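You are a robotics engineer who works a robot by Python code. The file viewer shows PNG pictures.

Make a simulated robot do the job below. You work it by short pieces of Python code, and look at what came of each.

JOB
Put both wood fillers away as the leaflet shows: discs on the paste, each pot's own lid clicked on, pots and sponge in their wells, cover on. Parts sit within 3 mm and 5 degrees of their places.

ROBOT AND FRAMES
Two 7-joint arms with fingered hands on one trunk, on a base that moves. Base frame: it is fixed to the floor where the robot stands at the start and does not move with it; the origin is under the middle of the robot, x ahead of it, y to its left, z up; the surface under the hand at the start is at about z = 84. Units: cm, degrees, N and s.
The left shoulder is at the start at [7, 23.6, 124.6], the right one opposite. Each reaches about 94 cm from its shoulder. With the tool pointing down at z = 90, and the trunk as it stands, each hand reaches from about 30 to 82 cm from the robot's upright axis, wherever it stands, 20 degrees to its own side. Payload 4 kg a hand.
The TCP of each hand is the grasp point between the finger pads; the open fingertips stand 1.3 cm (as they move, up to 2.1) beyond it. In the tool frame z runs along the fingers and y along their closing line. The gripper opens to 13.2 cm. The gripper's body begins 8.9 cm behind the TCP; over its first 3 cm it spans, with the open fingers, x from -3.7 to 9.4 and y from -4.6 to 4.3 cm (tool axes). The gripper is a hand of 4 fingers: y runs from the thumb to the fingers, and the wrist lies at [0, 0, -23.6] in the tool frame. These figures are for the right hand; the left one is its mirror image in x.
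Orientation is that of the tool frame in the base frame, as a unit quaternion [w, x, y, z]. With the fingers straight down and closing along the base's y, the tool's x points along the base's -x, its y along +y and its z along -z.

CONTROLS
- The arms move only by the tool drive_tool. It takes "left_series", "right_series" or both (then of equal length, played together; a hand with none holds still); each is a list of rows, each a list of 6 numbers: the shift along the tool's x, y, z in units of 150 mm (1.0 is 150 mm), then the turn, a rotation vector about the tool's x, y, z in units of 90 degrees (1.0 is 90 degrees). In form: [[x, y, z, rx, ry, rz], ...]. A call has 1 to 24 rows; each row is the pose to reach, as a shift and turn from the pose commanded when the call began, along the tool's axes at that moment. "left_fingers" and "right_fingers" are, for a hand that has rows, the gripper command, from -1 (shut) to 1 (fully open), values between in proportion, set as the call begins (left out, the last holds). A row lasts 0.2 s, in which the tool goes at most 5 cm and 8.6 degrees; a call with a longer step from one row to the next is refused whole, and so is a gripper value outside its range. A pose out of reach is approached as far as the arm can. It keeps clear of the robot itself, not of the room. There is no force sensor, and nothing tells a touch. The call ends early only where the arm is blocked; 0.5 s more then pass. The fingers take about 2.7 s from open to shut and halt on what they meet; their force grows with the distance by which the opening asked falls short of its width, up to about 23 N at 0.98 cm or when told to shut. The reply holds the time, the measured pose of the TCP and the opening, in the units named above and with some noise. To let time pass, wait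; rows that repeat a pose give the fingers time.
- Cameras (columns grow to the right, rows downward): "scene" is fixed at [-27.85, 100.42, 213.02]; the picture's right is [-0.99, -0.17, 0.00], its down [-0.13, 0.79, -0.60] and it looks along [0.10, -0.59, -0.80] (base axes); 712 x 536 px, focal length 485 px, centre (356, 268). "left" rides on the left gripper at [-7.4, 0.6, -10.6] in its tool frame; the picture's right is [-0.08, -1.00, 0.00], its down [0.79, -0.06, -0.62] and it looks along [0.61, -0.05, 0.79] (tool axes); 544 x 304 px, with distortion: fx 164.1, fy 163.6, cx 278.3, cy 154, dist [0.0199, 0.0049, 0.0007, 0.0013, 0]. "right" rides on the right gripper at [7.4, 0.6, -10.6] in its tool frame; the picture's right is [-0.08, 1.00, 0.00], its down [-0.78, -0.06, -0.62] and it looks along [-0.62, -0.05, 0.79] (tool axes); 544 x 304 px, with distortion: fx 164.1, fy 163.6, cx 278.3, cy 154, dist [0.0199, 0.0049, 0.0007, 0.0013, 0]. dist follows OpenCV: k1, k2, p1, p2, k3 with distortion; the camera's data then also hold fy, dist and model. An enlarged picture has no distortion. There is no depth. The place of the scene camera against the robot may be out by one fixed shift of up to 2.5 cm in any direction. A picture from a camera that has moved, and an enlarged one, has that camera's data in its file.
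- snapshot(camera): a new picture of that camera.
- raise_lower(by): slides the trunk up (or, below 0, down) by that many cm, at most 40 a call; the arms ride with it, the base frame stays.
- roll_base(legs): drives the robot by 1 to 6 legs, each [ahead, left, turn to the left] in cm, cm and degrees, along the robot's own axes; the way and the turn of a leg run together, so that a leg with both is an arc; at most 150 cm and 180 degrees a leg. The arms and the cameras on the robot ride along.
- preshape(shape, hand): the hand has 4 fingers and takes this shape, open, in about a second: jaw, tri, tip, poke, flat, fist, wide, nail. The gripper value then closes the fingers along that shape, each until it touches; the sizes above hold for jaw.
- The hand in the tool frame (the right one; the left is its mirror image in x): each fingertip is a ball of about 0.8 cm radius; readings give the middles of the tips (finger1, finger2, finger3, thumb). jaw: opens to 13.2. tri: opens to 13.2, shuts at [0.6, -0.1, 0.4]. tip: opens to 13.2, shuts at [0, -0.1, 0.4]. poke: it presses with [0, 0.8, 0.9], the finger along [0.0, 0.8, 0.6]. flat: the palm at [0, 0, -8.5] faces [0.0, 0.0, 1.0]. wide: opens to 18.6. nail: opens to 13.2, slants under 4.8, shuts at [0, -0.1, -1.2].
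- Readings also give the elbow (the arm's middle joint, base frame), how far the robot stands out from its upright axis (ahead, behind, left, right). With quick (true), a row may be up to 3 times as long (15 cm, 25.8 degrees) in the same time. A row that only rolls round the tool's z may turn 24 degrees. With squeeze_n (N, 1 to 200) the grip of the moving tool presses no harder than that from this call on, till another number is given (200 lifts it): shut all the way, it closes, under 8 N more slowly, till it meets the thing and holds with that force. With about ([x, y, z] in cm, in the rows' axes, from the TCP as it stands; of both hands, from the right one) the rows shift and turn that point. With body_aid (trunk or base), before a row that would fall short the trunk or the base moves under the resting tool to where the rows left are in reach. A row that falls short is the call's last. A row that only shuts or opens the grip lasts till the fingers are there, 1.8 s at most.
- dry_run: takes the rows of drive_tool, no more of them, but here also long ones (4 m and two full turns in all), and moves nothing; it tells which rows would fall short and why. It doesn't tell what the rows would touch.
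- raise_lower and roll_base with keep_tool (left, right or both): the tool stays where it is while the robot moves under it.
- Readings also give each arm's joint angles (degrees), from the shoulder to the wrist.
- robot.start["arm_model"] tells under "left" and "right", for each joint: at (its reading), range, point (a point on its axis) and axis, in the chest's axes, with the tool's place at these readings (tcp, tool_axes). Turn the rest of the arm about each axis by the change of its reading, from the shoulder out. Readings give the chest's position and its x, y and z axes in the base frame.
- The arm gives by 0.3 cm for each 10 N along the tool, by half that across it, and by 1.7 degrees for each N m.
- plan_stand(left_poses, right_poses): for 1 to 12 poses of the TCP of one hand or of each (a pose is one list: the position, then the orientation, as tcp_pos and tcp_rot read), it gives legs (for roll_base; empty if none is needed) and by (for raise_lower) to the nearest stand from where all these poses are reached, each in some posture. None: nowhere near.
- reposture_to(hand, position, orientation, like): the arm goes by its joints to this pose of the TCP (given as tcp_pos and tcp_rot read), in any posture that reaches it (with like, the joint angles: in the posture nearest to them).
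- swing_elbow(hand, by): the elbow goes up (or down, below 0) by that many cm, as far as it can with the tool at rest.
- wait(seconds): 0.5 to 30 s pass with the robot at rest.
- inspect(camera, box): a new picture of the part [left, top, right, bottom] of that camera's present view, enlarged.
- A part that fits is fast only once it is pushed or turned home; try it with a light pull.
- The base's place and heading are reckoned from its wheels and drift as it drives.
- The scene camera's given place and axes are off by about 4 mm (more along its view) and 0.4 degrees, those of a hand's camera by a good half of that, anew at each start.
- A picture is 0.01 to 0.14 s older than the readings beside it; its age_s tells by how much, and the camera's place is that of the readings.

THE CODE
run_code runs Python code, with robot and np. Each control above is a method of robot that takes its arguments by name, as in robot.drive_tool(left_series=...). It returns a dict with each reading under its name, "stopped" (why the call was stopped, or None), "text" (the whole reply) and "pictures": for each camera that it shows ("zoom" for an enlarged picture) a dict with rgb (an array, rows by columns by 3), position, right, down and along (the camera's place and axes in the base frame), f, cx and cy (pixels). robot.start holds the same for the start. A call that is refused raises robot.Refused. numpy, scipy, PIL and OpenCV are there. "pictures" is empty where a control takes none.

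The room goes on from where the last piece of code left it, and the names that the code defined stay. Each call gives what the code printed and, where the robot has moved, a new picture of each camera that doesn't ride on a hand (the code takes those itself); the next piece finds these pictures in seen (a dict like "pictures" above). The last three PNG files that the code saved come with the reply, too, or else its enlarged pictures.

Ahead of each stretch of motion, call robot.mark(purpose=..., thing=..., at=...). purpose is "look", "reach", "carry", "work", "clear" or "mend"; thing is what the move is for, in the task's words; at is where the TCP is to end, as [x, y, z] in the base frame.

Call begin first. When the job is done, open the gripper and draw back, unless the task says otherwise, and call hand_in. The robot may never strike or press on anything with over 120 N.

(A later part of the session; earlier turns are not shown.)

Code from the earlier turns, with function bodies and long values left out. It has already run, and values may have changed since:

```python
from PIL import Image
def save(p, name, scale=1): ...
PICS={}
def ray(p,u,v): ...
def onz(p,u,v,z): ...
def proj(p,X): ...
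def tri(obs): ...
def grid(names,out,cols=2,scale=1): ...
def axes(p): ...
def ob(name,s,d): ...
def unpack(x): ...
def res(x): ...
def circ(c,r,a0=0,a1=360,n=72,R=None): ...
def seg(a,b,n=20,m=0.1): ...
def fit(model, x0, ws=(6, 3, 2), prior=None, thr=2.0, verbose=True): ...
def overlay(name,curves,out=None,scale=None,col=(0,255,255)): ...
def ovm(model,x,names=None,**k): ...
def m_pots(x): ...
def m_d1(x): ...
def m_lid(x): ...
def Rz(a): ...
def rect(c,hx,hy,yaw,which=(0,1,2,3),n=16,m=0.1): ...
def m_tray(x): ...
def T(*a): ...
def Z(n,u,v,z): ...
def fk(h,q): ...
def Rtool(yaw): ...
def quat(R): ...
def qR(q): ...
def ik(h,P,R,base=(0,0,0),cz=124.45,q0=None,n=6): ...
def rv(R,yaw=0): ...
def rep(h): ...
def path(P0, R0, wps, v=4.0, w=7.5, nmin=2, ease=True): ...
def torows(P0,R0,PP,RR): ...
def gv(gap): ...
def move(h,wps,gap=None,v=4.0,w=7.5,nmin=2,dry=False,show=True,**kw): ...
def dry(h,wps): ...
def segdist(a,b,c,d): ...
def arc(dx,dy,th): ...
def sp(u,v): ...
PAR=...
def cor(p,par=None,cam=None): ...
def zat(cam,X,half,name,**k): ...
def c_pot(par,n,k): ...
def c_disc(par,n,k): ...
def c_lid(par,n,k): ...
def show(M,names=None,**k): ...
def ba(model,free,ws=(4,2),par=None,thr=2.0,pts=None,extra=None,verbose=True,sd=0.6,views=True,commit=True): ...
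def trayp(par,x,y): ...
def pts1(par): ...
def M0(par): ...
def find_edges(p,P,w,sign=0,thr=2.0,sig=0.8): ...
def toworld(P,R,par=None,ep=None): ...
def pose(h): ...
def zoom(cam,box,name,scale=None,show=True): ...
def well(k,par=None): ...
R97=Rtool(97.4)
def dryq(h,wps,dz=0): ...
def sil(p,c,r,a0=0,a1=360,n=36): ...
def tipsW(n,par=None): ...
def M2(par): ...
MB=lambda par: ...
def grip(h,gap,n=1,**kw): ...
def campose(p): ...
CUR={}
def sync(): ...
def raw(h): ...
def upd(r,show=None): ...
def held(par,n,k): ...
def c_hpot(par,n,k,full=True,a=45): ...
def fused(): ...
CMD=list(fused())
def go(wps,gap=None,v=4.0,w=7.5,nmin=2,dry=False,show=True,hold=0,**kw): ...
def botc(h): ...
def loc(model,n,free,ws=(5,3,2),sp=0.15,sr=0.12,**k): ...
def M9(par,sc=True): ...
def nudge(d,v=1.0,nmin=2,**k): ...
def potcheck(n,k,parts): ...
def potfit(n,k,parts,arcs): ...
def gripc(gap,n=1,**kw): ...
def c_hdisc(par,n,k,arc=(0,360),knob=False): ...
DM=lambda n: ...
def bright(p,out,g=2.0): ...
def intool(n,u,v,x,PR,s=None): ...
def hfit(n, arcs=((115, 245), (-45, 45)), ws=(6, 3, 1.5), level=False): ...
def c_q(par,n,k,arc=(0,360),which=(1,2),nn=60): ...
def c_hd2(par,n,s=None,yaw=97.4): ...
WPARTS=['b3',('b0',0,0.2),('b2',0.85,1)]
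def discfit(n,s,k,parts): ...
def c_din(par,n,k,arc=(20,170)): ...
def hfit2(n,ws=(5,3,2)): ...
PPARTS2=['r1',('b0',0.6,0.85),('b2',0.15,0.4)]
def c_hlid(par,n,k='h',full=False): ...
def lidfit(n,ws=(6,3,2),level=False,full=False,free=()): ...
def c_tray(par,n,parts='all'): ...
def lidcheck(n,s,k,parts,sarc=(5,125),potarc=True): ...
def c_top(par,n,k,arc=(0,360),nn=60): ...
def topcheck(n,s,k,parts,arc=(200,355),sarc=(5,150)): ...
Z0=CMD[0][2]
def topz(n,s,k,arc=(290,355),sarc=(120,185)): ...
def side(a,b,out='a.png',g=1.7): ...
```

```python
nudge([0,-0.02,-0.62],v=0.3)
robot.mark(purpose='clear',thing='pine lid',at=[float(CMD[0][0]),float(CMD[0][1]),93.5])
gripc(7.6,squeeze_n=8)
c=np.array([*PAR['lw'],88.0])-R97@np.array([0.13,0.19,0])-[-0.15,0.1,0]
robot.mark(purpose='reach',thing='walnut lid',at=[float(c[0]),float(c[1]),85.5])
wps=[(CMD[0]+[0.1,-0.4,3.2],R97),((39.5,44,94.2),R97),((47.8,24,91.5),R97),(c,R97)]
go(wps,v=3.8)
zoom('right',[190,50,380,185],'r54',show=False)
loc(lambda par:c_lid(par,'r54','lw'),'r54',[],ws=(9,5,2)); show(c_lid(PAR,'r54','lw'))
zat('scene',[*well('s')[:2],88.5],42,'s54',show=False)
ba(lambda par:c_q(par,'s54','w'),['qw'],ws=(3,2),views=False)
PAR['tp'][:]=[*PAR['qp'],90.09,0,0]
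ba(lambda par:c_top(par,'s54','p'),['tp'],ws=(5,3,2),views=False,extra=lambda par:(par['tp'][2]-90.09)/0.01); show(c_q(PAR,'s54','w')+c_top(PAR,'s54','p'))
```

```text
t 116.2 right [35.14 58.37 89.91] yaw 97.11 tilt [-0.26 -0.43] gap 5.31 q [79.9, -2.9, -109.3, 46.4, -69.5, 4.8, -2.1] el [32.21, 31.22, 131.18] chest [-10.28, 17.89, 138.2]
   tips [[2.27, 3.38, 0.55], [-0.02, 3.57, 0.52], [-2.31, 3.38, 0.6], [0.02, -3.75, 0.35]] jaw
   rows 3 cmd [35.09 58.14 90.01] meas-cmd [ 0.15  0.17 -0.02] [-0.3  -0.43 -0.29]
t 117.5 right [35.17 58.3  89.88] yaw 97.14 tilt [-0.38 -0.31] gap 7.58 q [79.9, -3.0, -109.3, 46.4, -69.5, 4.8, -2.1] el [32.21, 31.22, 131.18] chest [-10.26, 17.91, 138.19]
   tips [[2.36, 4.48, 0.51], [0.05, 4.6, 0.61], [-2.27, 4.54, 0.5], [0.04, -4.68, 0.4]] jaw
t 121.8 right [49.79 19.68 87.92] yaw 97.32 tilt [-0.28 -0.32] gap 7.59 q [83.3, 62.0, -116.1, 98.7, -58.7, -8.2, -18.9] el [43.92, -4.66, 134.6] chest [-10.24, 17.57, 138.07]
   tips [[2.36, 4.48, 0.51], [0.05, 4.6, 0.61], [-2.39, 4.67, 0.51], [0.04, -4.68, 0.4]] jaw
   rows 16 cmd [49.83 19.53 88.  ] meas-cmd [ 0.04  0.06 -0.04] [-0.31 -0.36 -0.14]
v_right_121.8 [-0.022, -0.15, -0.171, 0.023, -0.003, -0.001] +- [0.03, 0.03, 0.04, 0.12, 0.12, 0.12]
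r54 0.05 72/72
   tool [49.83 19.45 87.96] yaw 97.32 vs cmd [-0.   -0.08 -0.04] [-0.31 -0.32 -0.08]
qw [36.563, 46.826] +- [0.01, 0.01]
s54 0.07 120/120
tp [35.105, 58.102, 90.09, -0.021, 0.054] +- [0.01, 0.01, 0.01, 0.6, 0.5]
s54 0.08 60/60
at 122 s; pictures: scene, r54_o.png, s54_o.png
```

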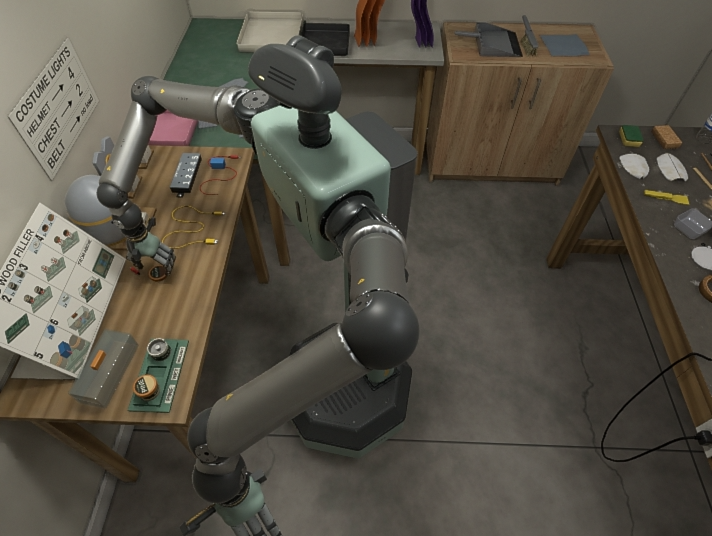

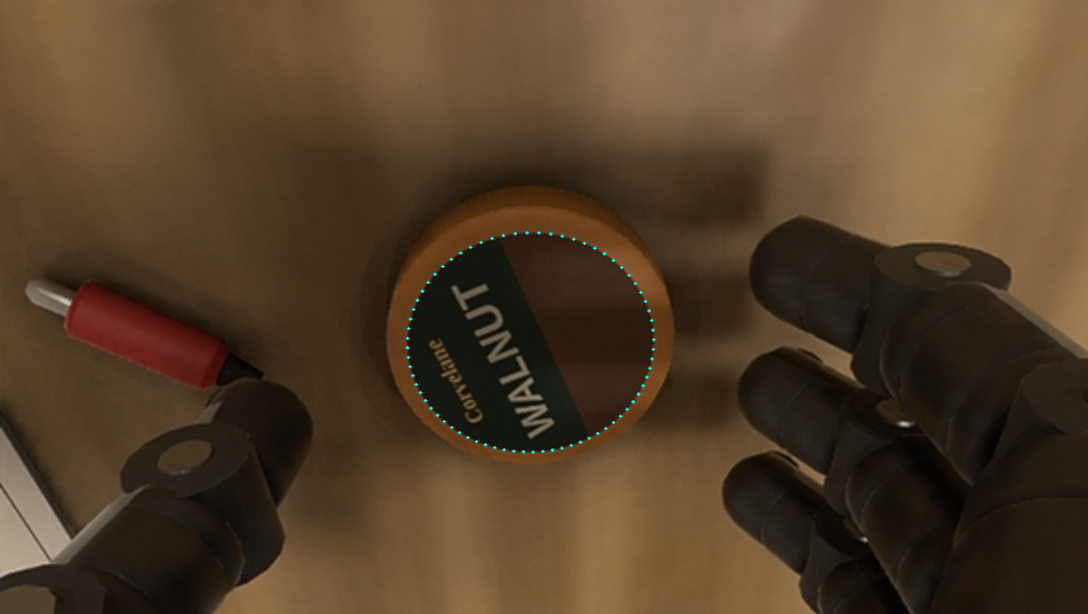

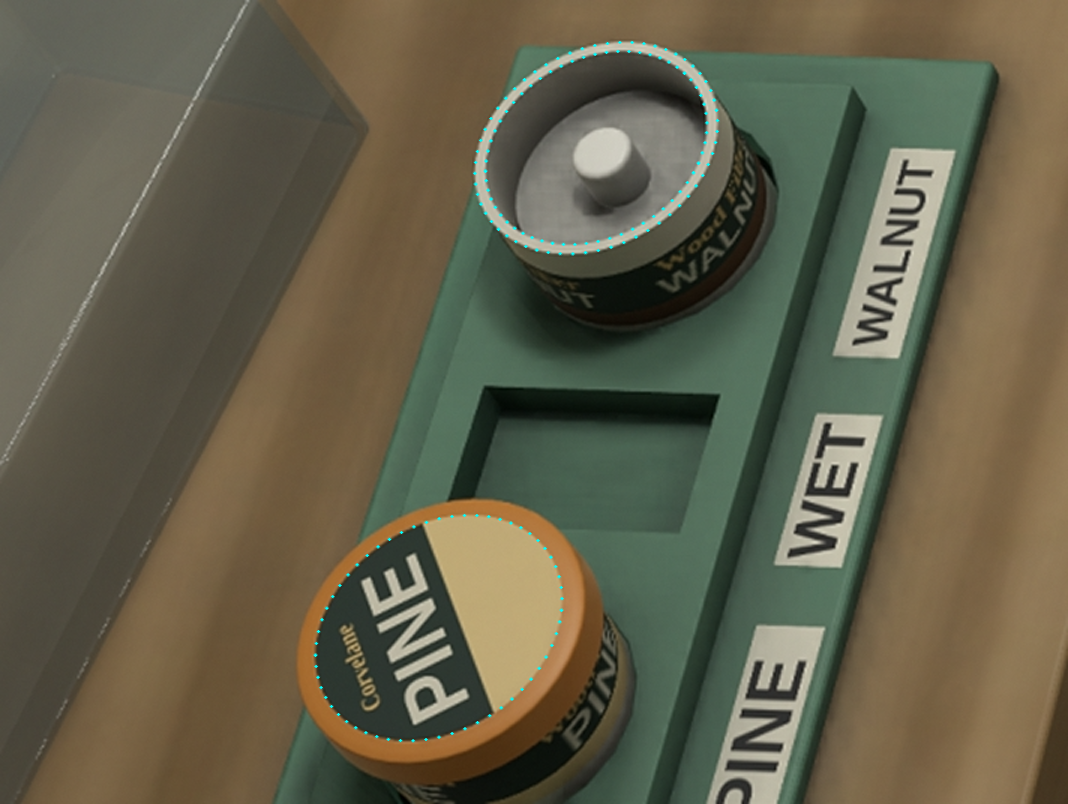

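```python
P,R=held(PAR,'r54',None)
d=np.array([*PAR['lw'],PAR['ldim'][0]])-R@np.array([0.13,0.17,0.38])-P; print(d)
P=CMD[0].copy()
go([(P+d*[0.9,0.9,0.35],None),(P+d,None)],v=0.7,gap=6.7)
zoom('right',[190,65,380,200],'r55',show=False)
PAR['h']=np.array([0.13,0.17,0.38,0,0]); lidfit('r55',level=True)
```

```text
[-0.17  0.18 -2.46]
t 123.2 right [49.53 19.91 85.48] yaw 97.21 tilt [-0.27 -0.3 ] gap 6.73 q [80.1, 60.1, -116.4, 96.2, -55.7, -8.9, -19.4] el [44.28, -3.75, 133.29] chest [-10.23, 17.57, 138.07]
   tips [[2.26, 4.24, 0.55], [0.06, 4.23, 0.58], [-2.2, 4.22, 0.48], [0.0, -4.32, 0.39]] jaw
   rows 6 cmd [49.66 19.71 85.54] meas-cmd [-0.06  0.14 -0.03] [-0.3  -0.34 -0.22]
h [0.158, 0.029, 0.4, -0.26, -0.304] +- [0.02, 0.01, 0.03, 0.15, 0.15]
r55 0.04 72/72
at 123 s; pictures: scene, r55_o.png
```

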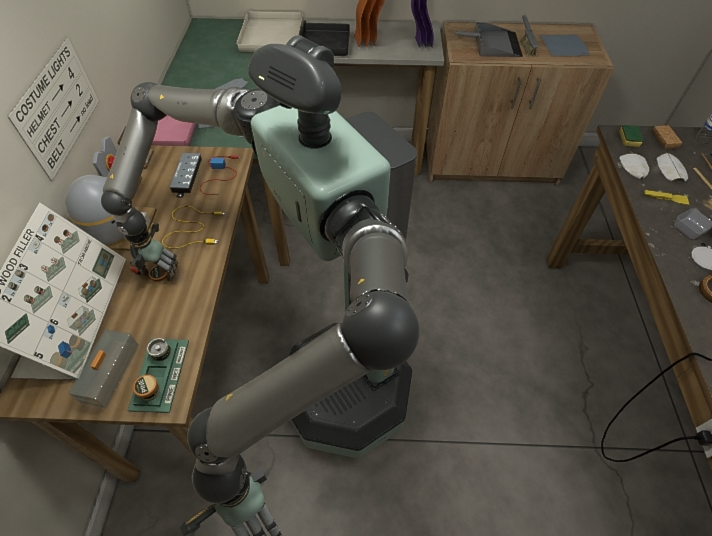

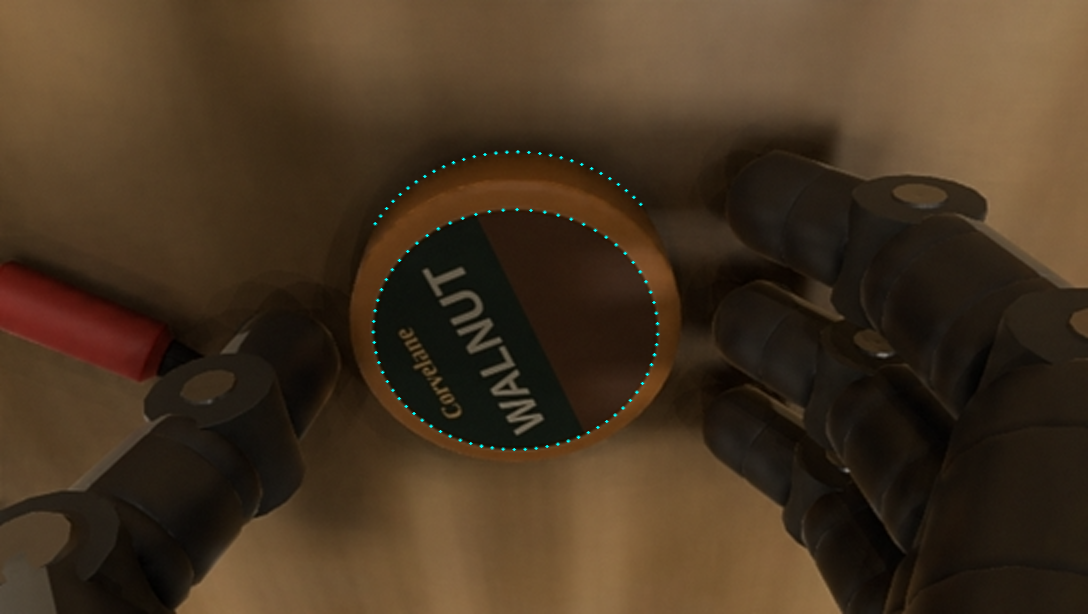

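```python
import inspect as _I
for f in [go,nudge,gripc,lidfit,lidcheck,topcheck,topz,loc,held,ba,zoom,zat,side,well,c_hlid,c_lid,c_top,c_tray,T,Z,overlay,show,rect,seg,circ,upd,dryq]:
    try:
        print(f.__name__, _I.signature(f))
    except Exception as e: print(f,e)
print(CMD)
print({k:np.round(v,3) for k,v in PAR.items()})
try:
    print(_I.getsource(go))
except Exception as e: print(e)
```

```text
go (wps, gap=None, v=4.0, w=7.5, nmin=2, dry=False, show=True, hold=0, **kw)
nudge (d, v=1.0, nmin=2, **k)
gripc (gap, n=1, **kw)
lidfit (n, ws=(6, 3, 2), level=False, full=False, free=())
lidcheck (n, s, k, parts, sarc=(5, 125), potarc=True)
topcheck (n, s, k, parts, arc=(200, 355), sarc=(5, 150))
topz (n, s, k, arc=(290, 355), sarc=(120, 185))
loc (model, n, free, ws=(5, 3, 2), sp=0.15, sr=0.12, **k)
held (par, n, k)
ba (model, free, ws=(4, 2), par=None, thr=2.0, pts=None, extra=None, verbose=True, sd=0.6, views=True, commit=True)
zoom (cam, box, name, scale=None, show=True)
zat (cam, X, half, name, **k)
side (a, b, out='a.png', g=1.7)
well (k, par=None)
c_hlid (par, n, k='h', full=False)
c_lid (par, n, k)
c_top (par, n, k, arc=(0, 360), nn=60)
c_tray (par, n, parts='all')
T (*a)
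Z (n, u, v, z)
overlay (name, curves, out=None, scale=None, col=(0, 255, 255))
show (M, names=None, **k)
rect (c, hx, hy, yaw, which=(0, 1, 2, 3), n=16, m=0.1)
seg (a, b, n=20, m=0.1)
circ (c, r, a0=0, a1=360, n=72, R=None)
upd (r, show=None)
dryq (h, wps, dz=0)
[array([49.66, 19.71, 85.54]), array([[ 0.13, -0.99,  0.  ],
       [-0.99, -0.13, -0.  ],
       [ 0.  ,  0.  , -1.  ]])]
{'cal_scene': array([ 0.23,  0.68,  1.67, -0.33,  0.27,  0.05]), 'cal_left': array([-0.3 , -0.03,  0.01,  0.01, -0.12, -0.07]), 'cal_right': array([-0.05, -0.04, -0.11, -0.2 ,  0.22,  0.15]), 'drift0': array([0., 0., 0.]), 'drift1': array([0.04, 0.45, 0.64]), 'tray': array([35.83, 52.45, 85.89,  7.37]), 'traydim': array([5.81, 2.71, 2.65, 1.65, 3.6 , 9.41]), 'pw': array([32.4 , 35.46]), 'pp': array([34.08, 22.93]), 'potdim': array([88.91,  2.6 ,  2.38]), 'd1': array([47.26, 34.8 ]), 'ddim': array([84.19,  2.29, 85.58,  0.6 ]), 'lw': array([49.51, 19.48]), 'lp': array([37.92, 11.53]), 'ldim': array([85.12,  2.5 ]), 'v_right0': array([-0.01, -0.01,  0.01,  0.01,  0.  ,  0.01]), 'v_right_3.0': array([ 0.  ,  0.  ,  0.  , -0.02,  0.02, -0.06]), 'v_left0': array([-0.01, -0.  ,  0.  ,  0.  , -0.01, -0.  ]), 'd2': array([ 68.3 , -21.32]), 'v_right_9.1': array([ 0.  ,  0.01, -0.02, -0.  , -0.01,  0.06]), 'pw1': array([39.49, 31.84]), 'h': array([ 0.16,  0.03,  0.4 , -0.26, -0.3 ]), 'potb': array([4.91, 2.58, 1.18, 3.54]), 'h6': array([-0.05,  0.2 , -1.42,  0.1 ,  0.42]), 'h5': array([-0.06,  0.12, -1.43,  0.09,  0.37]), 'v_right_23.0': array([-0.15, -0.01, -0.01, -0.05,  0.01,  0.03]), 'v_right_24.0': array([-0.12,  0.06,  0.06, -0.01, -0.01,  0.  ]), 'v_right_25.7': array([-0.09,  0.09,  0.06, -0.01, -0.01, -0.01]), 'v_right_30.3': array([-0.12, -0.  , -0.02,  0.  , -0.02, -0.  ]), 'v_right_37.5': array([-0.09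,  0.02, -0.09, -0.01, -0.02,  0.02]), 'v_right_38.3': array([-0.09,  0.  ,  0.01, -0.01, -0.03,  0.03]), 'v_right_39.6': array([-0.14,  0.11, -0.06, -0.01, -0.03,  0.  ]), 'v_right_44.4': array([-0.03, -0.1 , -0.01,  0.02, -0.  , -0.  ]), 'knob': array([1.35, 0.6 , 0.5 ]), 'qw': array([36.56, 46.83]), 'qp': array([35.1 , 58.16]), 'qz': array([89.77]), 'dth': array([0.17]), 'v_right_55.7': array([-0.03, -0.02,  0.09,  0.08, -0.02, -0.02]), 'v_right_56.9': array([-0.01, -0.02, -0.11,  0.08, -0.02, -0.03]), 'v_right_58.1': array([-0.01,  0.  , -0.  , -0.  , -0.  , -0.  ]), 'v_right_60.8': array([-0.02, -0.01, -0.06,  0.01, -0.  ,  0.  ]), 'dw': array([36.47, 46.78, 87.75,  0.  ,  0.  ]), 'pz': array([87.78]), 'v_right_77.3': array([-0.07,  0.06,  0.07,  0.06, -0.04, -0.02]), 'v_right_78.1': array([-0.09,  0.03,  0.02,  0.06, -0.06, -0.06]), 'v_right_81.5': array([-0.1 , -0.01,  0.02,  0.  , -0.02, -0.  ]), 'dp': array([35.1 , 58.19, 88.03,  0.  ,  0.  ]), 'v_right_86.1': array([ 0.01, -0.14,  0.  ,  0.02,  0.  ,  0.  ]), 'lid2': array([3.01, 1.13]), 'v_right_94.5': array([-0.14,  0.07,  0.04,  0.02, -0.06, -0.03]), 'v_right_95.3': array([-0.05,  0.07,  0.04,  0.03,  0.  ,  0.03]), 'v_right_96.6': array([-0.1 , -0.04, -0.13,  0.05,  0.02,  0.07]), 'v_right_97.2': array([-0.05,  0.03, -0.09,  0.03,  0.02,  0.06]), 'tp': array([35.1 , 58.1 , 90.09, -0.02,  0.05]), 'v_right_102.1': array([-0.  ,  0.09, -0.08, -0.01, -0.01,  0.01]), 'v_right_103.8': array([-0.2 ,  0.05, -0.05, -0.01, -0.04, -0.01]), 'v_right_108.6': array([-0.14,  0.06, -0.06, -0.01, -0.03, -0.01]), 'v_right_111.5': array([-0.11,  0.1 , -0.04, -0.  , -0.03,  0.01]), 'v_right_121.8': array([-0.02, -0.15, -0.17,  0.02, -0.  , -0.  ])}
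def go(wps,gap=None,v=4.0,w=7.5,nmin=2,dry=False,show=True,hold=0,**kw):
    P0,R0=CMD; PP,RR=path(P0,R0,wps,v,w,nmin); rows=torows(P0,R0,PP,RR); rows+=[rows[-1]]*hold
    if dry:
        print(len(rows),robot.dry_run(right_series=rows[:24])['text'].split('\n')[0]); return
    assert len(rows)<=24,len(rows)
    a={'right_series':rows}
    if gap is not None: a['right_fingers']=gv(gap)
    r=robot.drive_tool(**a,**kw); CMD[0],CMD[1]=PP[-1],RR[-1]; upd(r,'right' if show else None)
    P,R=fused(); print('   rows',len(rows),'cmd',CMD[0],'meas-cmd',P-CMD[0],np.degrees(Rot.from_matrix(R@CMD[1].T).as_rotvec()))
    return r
at 123 s; pictures: none, as the robot has not moved
```

```python
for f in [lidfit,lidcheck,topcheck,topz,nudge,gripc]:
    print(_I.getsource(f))
robot.mark(purpose="reach",thing="walnut lid",at=[49.7,19.7,85.5])
r=gripc(5.4,n=6,squeeze_n=3.5)
save(CUR['p'],'r_wl1',2)
lidfit('r_wl1')
```

```text
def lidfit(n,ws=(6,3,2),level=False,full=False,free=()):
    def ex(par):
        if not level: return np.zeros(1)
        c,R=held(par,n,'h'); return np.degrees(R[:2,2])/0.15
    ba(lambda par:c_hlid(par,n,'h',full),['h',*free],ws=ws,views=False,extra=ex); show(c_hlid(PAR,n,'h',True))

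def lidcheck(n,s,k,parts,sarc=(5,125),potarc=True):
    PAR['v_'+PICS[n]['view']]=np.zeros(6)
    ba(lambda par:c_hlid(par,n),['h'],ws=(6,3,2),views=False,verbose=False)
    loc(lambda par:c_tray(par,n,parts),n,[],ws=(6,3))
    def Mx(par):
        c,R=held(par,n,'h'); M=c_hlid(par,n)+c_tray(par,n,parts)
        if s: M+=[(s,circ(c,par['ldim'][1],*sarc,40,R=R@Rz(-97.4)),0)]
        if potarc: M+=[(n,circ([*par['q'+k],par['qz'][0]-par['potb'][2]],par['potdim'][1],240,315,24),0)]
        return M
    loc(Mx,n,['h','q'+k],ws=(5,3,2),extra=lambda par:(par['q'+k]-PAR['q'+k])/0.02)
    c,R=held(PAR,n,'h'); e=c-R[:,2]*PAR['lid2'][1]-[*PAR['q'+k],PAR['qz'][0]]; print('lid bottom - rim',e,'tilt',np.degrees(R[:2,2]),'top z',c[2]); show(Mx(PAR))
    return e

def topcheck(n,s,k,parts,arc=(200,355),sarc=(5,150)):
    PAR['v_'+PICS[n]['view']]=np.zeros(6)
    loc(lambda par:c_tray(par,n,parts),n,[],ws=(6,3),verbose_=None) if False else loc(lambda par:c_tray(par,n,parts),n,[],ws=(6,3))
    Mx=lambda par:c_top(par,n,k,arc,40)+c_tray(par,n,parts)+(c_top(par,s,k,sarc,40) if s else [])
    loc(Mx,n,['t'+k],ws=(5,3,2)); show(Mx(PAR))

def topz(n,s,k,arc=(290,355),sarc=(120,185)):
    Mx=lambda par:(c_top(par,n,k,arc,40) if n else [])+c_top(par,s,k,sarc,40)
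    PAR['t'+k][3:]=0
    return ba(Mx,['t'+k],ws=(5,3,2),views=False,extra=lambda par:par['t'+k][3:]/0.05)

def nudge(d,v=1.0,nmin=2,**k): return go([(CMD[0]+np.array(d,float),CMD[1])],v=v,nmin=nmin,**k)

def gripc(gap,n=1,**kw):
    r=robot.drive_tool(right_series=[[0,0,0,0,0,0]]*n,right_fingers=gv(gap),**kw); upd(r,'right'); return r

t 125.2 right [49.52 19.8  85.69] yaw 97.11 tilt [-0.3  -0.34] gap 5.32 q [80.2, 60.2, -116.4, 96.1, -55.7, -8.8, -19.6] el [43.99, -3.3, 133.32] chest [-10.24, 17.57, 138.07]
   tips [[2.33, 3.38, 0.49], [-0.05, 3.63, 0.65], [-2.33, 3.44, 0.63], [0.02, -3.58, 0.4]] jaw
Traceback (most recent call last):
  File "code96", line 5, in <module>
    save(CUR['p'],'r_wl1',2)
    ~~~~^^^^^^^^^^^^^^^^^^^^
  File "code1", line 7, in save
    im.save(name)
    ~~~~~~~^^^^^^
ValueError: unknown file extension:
at 125 s; pictures: scene
```

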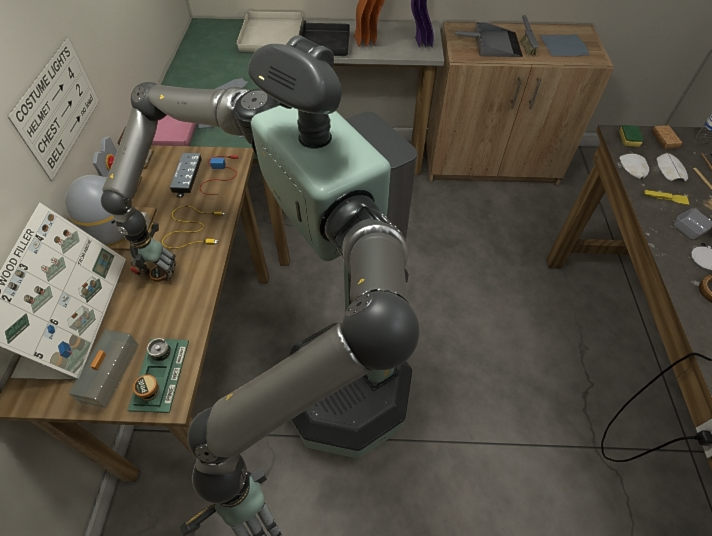

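```python
print(list(PICS)[-25:])
zoom('right',[190,55,380,190],'r_wl1',show=False)
lidfit('r_wl1')
```

```text
['r41', 'r42', 'r43', 'r44', 's44', 'r45', 's45', 'r46', 's46', 'r47', 's47', 'r48', 's48', 'r49', 's49', 'r50', 's50', 'r51', 's51', 's52', 'r53', 's53', 'r54', 's54', 'r55']
h [0.118, 0.274, 0.426, -0.11, -0.218] +- [0.03, 0.01, 0.05, 0.67, 0.68]
r_wl1 0.03 72/72
at 125 s; pictures: r_wl1_o.png
```

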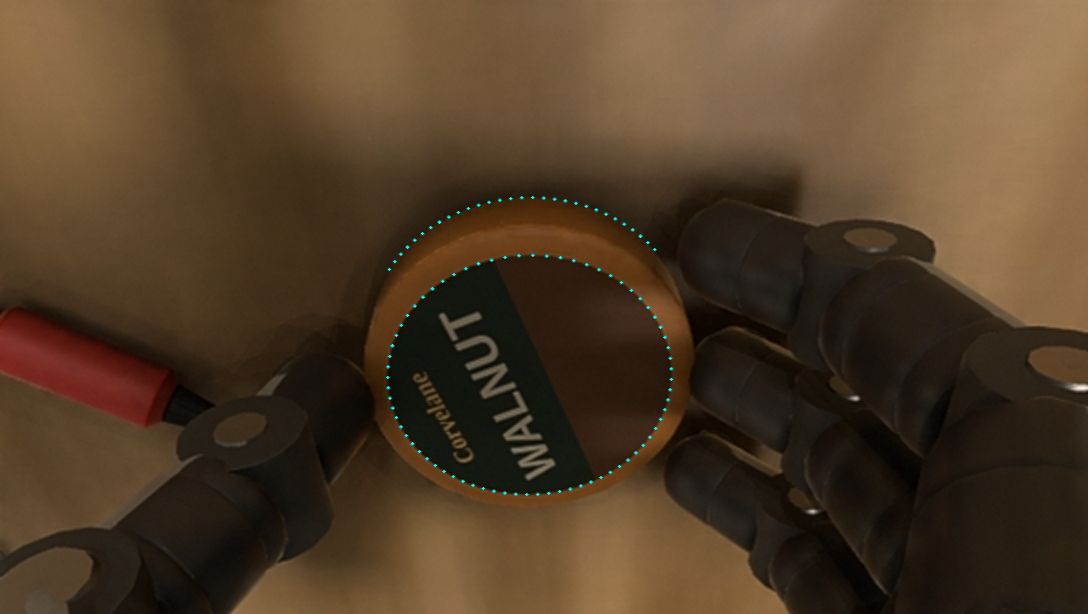

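```python
robot.mark(purpose="carry",thing="walnut lid",at=[36.6,46.8,91.8])
r=nudge([0,0,1.5],v=0.6)
zoom('right',[190,55,380,190],'r56',show=False)
lidfit('r56')
```

```text
t 126.3 right [49.59 19.78 87.14] yaw 97.20 tilt [-0.24 -0.32] gap 5.35 q [81.6, 61.3, -115.7, 97.9, -57.7, -8.7, -19.0] el [44.22, -4.05, 133.95] chest [-10.24, 17.57, 138.07]
   tips [[2.33, 3.38, 0.49], [-0.05, 3.63, 0.65], [-2.33, 3.44, 0.63], [0.02, -3.58, 0.4]] jaw
   rows 4 cmd [49.66 19.71 87.04] meas-cmd [0.   0.04 0.1 ] [-0.28 -0.36 -0.22]
h [0.116, 0.267, 0.454, 0.097, -0.412] +- [0.03, 0.01, 0.05, 0.68, 0.68]
r56 0.03 72/72
at 126 s; pictures: scene, r56_o.png
```

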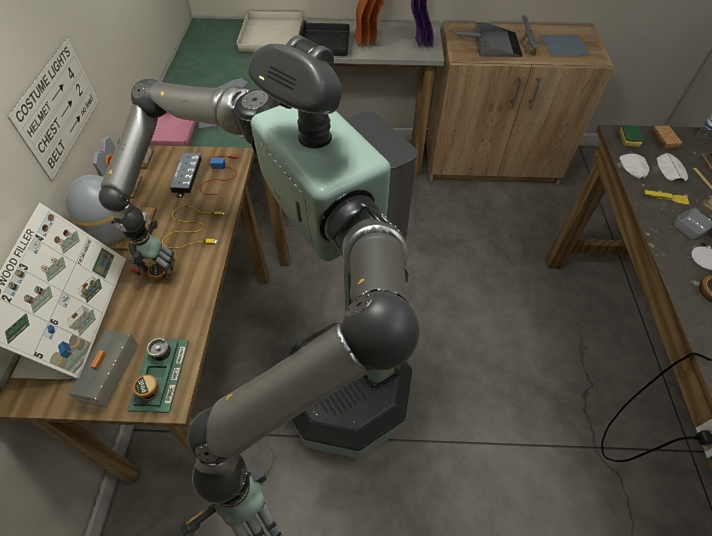

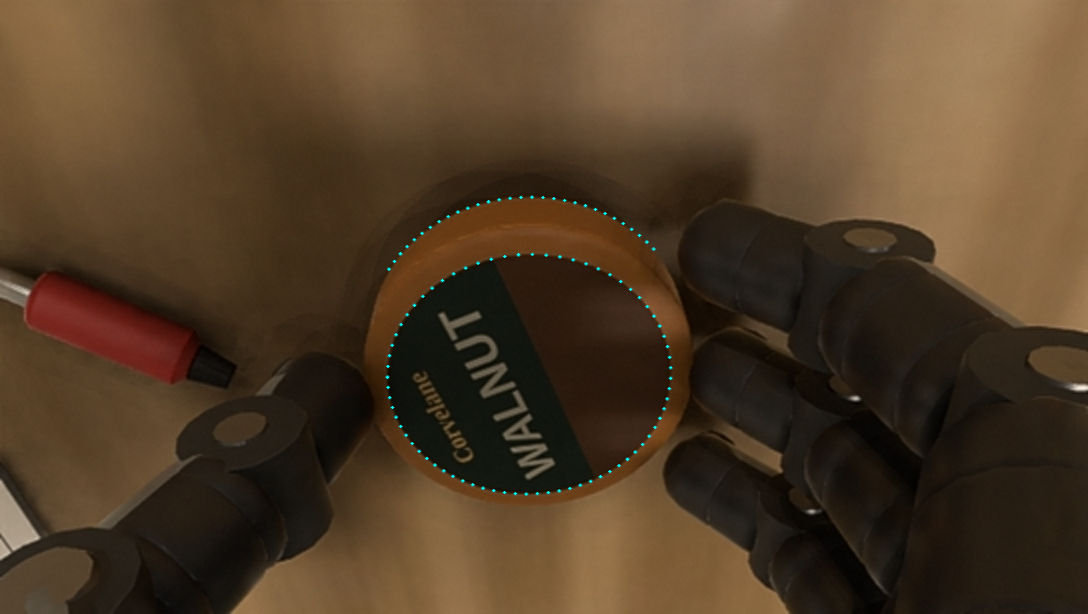

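```python
h=PAR['h']; off=R97@h[:3]
tgt=np.array([*PAR['qw'],89.77+0.7+1.13])-off-np.array([0.05,0.12,-0.05])
print(tgt)
robot.mark(purpose="carry",thing="walnut lid",at=[float(tgt[0]),float(tgt[1]),90.7])
wps=[(np.array([48.2,22.5,91.0]),R97),(np.array([42.0,34.0,94.0]),R97),(tgt+[0.5,-2.0,1.4],R97),(tgt,R97)]
go(wps,v=3.0,dry=True)
r=go(wps,v=3.0)
zoom('right',[190,55,380,190],'r57',show=False); zat('scene',[*PAR['qw'],90],24,'s57',show=False)
e=lidcheck('r57','s57','w',WPARTS)
```

```text
[36.76 46.86 92.1 ]
13 every row is in reach
t 129.5 right [36.7  47.1  91.92] yaw 97.16 tilt [-0.15 -0.16] gap 5.35 q [83.7, 20.4, -106.8, 82.9, -70.4, -3.9, 8.7] el [41.21, 20.52, 133.09] chest [-10.15, 17.8, 137.9]
   tips [[2.33, 3.38, 0.49], [-0.05, 3.63, 0.65], [-2.33, 3.44, 0.63], [0.02, -3.58, 0.4]] jaw
   rows 13 cmd [36.76 46.86 92.1 ] meas-cmd [-0.05  0.27 -0.13] [-0.12 -0.14 -0.25]
v_right_129.5 [-0.018, 0.008, 0.009, 0.001, -0.007, 0.004] +- [0.04, 0.04, 0.04, 0.12, 0.11, 0.11]
r57 0.11 84/90
   tool [36.72 47.11 91.92] yaw 97.15 vs cmd [-0.05  0.26 -0.19] [-0.15 -0.16 -0.25]
v_right_129.5 [-0.017, 0.024, -0.009, 0.012, -0.008, 0.004] +- [0.03, 0.04, 0.03, 0.11, 0.11, 0.1]
h [0.118, 0.26, 0.449, 0.031, -0.392] +- [0.02, 0.01, 0.03, 0.48, 0.54]
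qw [36.567, 46.81] +- [0.02, 0.01]
r57 0.09 180/186 | s57 0.12 40/40
   tool [36.72 47.11 91.94] yaw 97.15 vs cmd [-0.05  0.26 -0.16] [-0.16 -0.17 -0.25]
lid bottom - rim [-0.09  0.16  0.59] tilt [-0.15 -0.23] top z 91.49094798556965
at 130 s; pictures: scene, r57_o.png, s57_o.png
```

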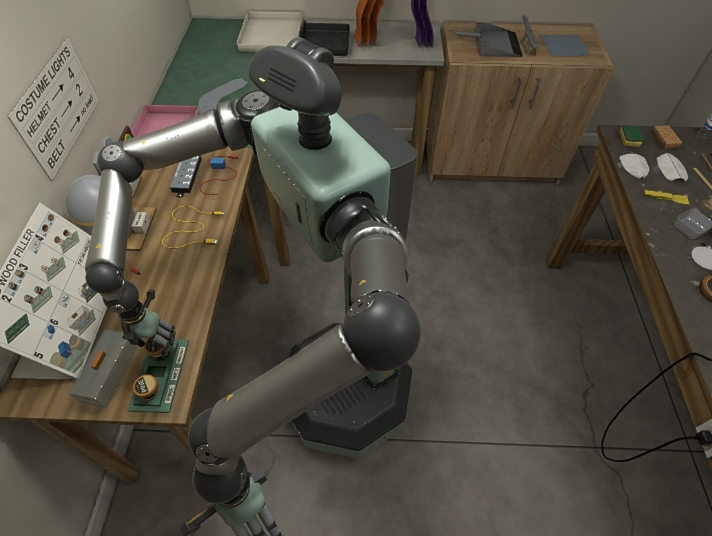

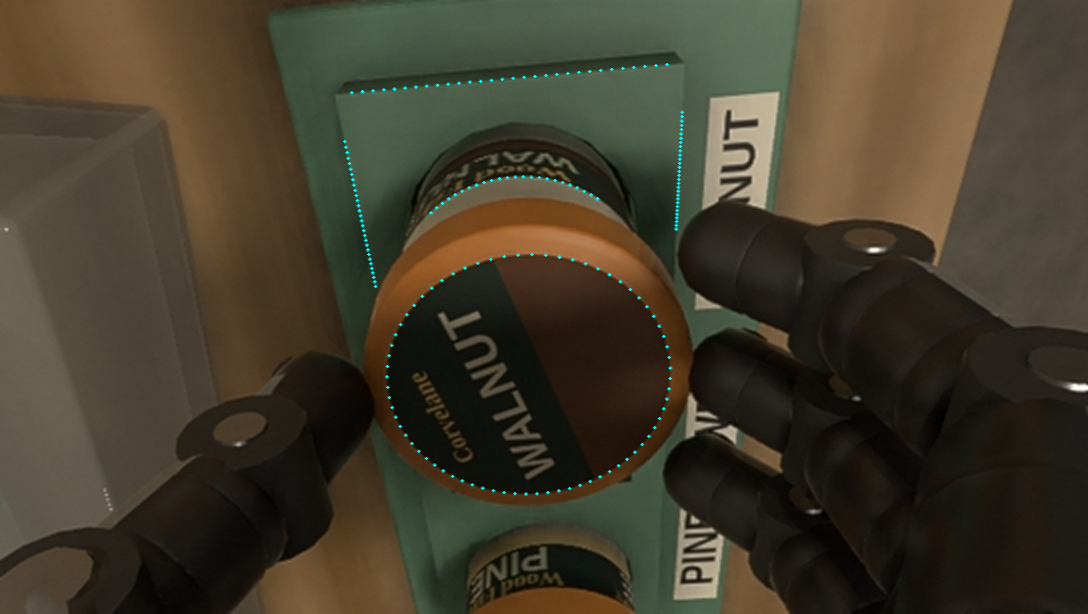

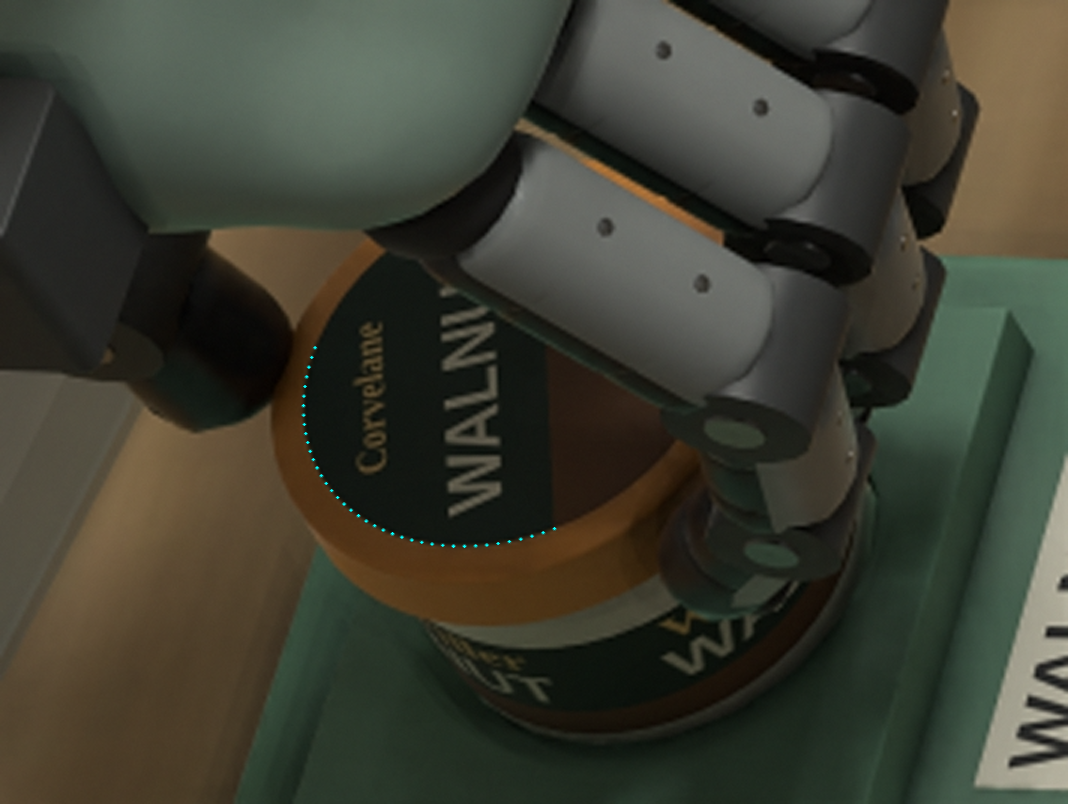

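```python
r=nudge([0.09,-0.17,-0.33],v=0.4,hold=1)
zoom('right',[190,55,380,190],'r58',show=False); zat('scene',[*PAR['qw'],90],24,'s58',show=False)
e=lidcheck('r58','s58','w',WPARTS)
```

```text
t 131.1 right [36.82 46.83 91.67] yaw 97.12 tilt [-0.08 -0.16] gap 5.35 q [83.3, 20.7, -107.6, 82.9, -69.3, -4.1, 8.4] el [41.6, 19.76, 133.47] chest [-10.27, 17.82, 138.37]
   tips [[2.33, 3.38, 0.49], [-0.05, 3.63, 0.65], [-2.33, 3.44, 0.63], [0.02, -3.58, 0.4]] jaw
   rows 3 cmd [36.85 46.69 91.77] meas-cmd [ 0.09  0.13 -0.05] [-0.11 -0.16 -0.33]
v_right_131.1 [-0.069, -0.065, 0.007, 0.013, -0.008, -0.012] +- [0.04, 0.04, 0.05, 0.12, 0.11, 0.11]
r58 0.09 81/90
   tool [36.9  46.79 91.62] yaw 97.13 vs cmd [ 0.05  0.1  -0.15] [-0.1  -0.17 -0.27]
v_right_131.1 [-0.07, -0.047, -0.02, 0.019, -0.005, -0.009] +- [0.03, 0.04, 0.03, 0.11, 0.11, 0.1]
h [0.123, 0.26, 0.441, 0.004, -0.316] +- [0.02, 0.01, 0.03, 0.48, 0.54]
qw [36.568, 46.793] +- [0.02, 0.02]
r58 0.10 159/186 | s58 0.13 40/40
   tool [36.9  46.79 91.65] yaw 97.13 vs cmd [ 0.05  0.1  -0.12] [-0.1  -0.17 -0.27]
lid bottom - rim [ 0.09 -0.16  0.31] tilt [-0.13 -0.21] top z 91.21072466613542
at 131 s; pictures: scene, r58_o.png, s58_o.png
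```

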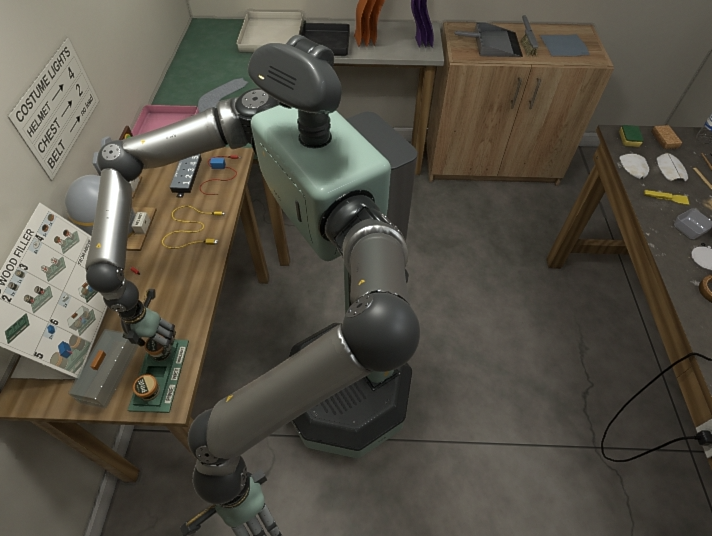

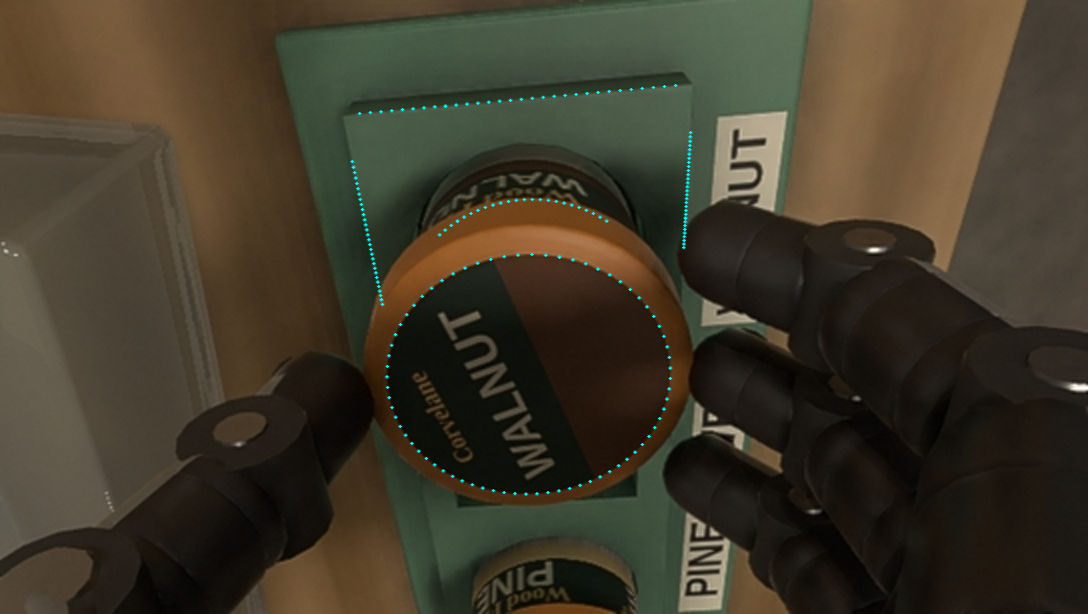

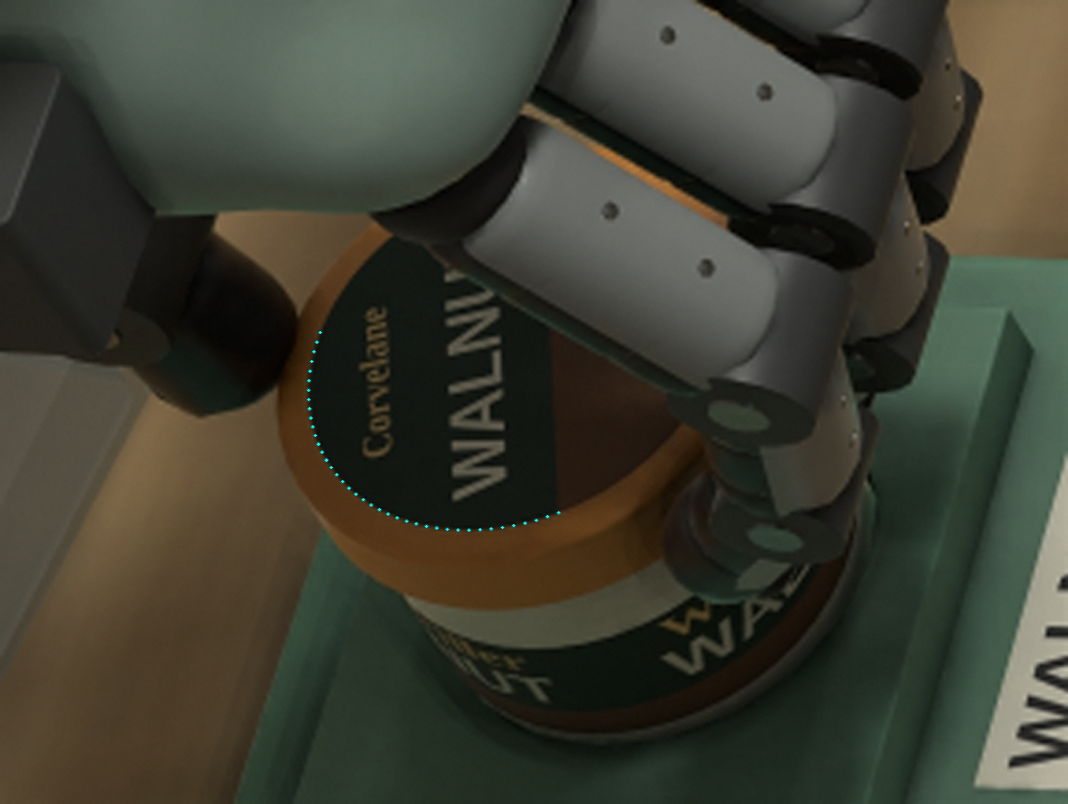

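```python
PAR['qw']=np.array([36.565,46.82])
r=nudge([-0.07,0.15,-0.12],v=0.4,hold=1)
zoom('right',[190,55,380,190],'r59',show=False); zat('scene',[*PAR['qw'],90],24,'s59',show=False)
e=lidcheck('r59','s59','w',WPARTS,potarc=False)
```

```text
t 131.8 right [36.7  47.02 91.55] yaw 97.15 tilt [-0.08 -0.26] gap 5.35 q [83.2, 20.4, -107.6, 82.6, -69.3, -4.1, 8.4] el [41.27, 20.04, 133.28] chest [-10.28, 17.83, 138.37]
   tips [[2.33, 3.38, 0.49], [-0.05, 3.63, 0.65], [-2.33, 3.44, 0.63], [0.02, -3.58, 0.4]] jaw
   rows 3 cmd [36.78 46.84 91.65] meas-cmd [ 0.    0.13 -0.09] [-0.1  -0.23 -0.26]
v_right_131.8 [-0.076, -0.056, -0.058, 0.015, -0.017, -0.0] +- [0.04, 0.04, 0.05, 0.12, 0.11, 0.11]
r59 0.10 83/90
   tool [36.78 46.95 91.56] yaw 97.14 vs cmd [-0.    0.11 -0.1 ] [-0.09 -0.27 -0.26]
v_right_131.8 [-0.088, -0.045, -0.083, 0.01, 0.007, 0.031] +- [0.03, 0.04, 0.03, 0.11, 0.11, 0.1]
h [0.118, 0.257, 0.448, 0.006, -0.417] +- [0.02, 0.01, 0.03, 0.48, 0.54]
qw [36.565, 46.82] +- [0.02, 0.02]
r59 0.08 153/162 | s59 0.14 40/40
   tool [36.79 46.94 91.59] yaw 97.13 vs cmd [ 0.    0.11 -0.07] [-0.09 -0.23 -0.27]
lid bottom - rim [-0.01 -0.02  0.24] tilt [-0.19 -0.33] top z 91.13621320345905
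at 132 s; pictures: scene, r59_o.png, s59_o.png
```

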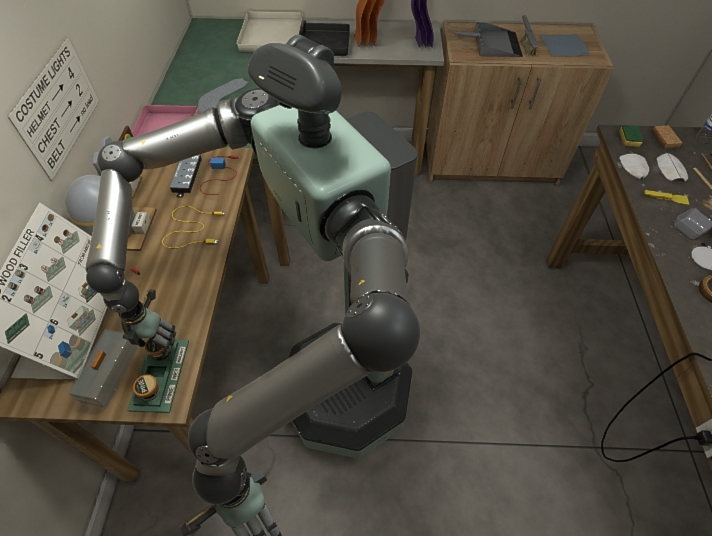

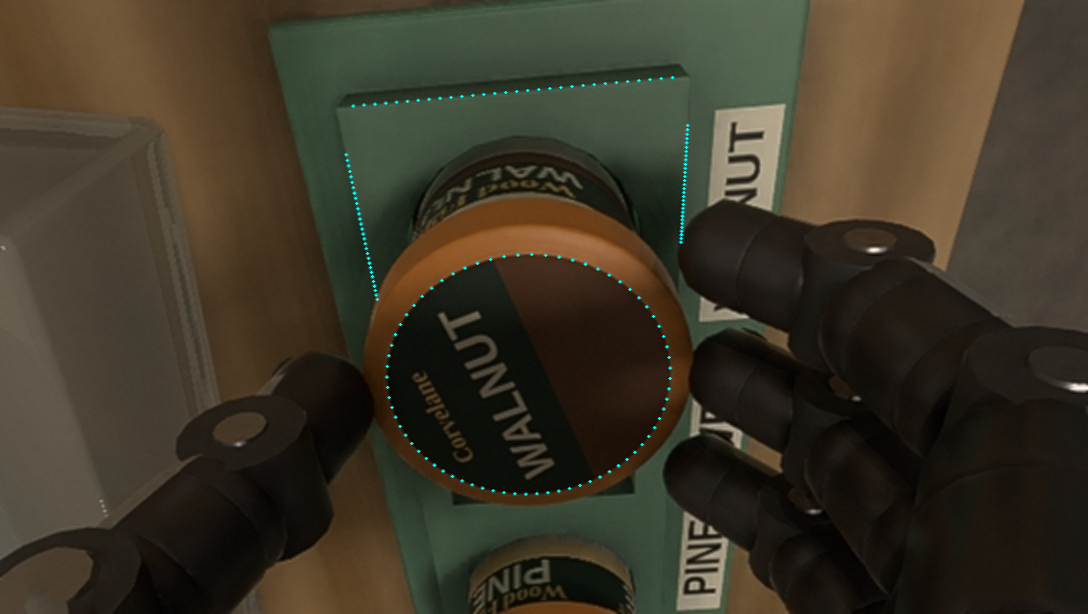

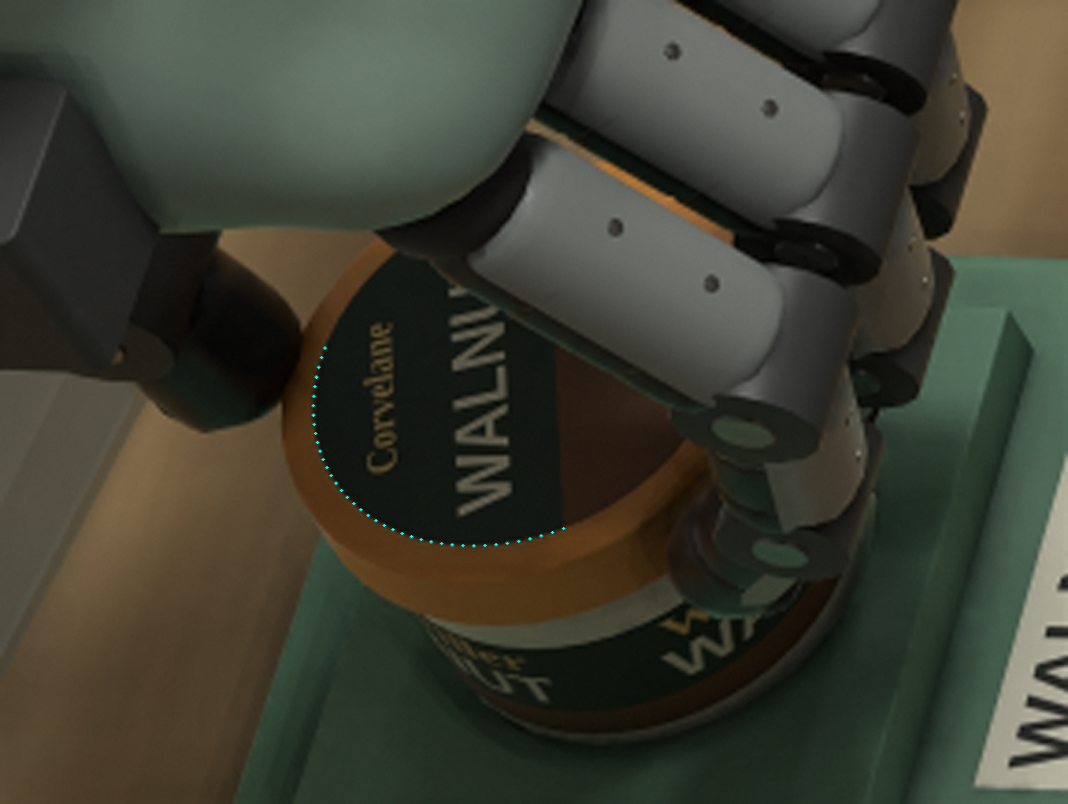

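```python
r=nudge([0,0.0,-1.1],v=0.3,hold=1)
zoom('right',[190,55,380,190],'r60',show=False); zat('scene',[*PAR['qw'],90],24,'s60',show=False)
e=lidcheck('r60','s60','w',WPARTS,potarc=False)
```

```text
t 133.3 right [36.93 47.07 90.6 ] yaw 97.12 tilt [-0.14 -0.22] gap 5.35 q [82.2, 20.0, -108.0, 81.2, -68.4, -4.4, 7.5] el [41.52, 20.35, 132.91] chest [-10.3, 17.8, 138.37]
   tips [[2.33, 3.38, 0.49], [-0.05, 3.63, 0.65], [-2.33, 3.44, 0.63], [0.02, -3.58, 0.4]] jaw
   rows 7 cmd [36.78 46.84 90.55] meas-cmd [0.17 0.19 0.05] [-0.12 -0.17 -0.33]
v_right_133.3 [0.034, -0.129, -0.016, 0.024, 0.007, 0.003] +- [0.04, 0.04, 0.04, 0.12, 0.12, 0.11]
r60 0.10 77/90
   tool [36.9  46.95 90.53] yaw 97.12 vs cmd [ 0.12  0.11 -0.02] [-0.17 -0.21 -0.28]
v_right_133.3 [0.026, -0.122, -0.04, 0.011, 0.022, 0.024] +- [0.03, 0.04, 0.03, 0.11, 0.11, 0.1]
h [0.129, 0.269, 0.339, -0.233, 0.03] +- [0.02, 0.01, 0.03, 0.48, 0.52]
qw [36.565, 46.82] +- [0.02, 0.02]
r60 0.09 143/162 | s60 0.15 40/40
   tool [36.91 46.94 90.56] yaw 97.12 vs cmd [0.13 0.11 0.  ] [-0.15 -0.19 -0.28]
lid bottom - rim [ 0.09 -0.04 -0.68] tilt [0.04 0.21] top z 90.21707196519016
at 133 s; pictures: scene, r60_o.png, s60_o.png
```

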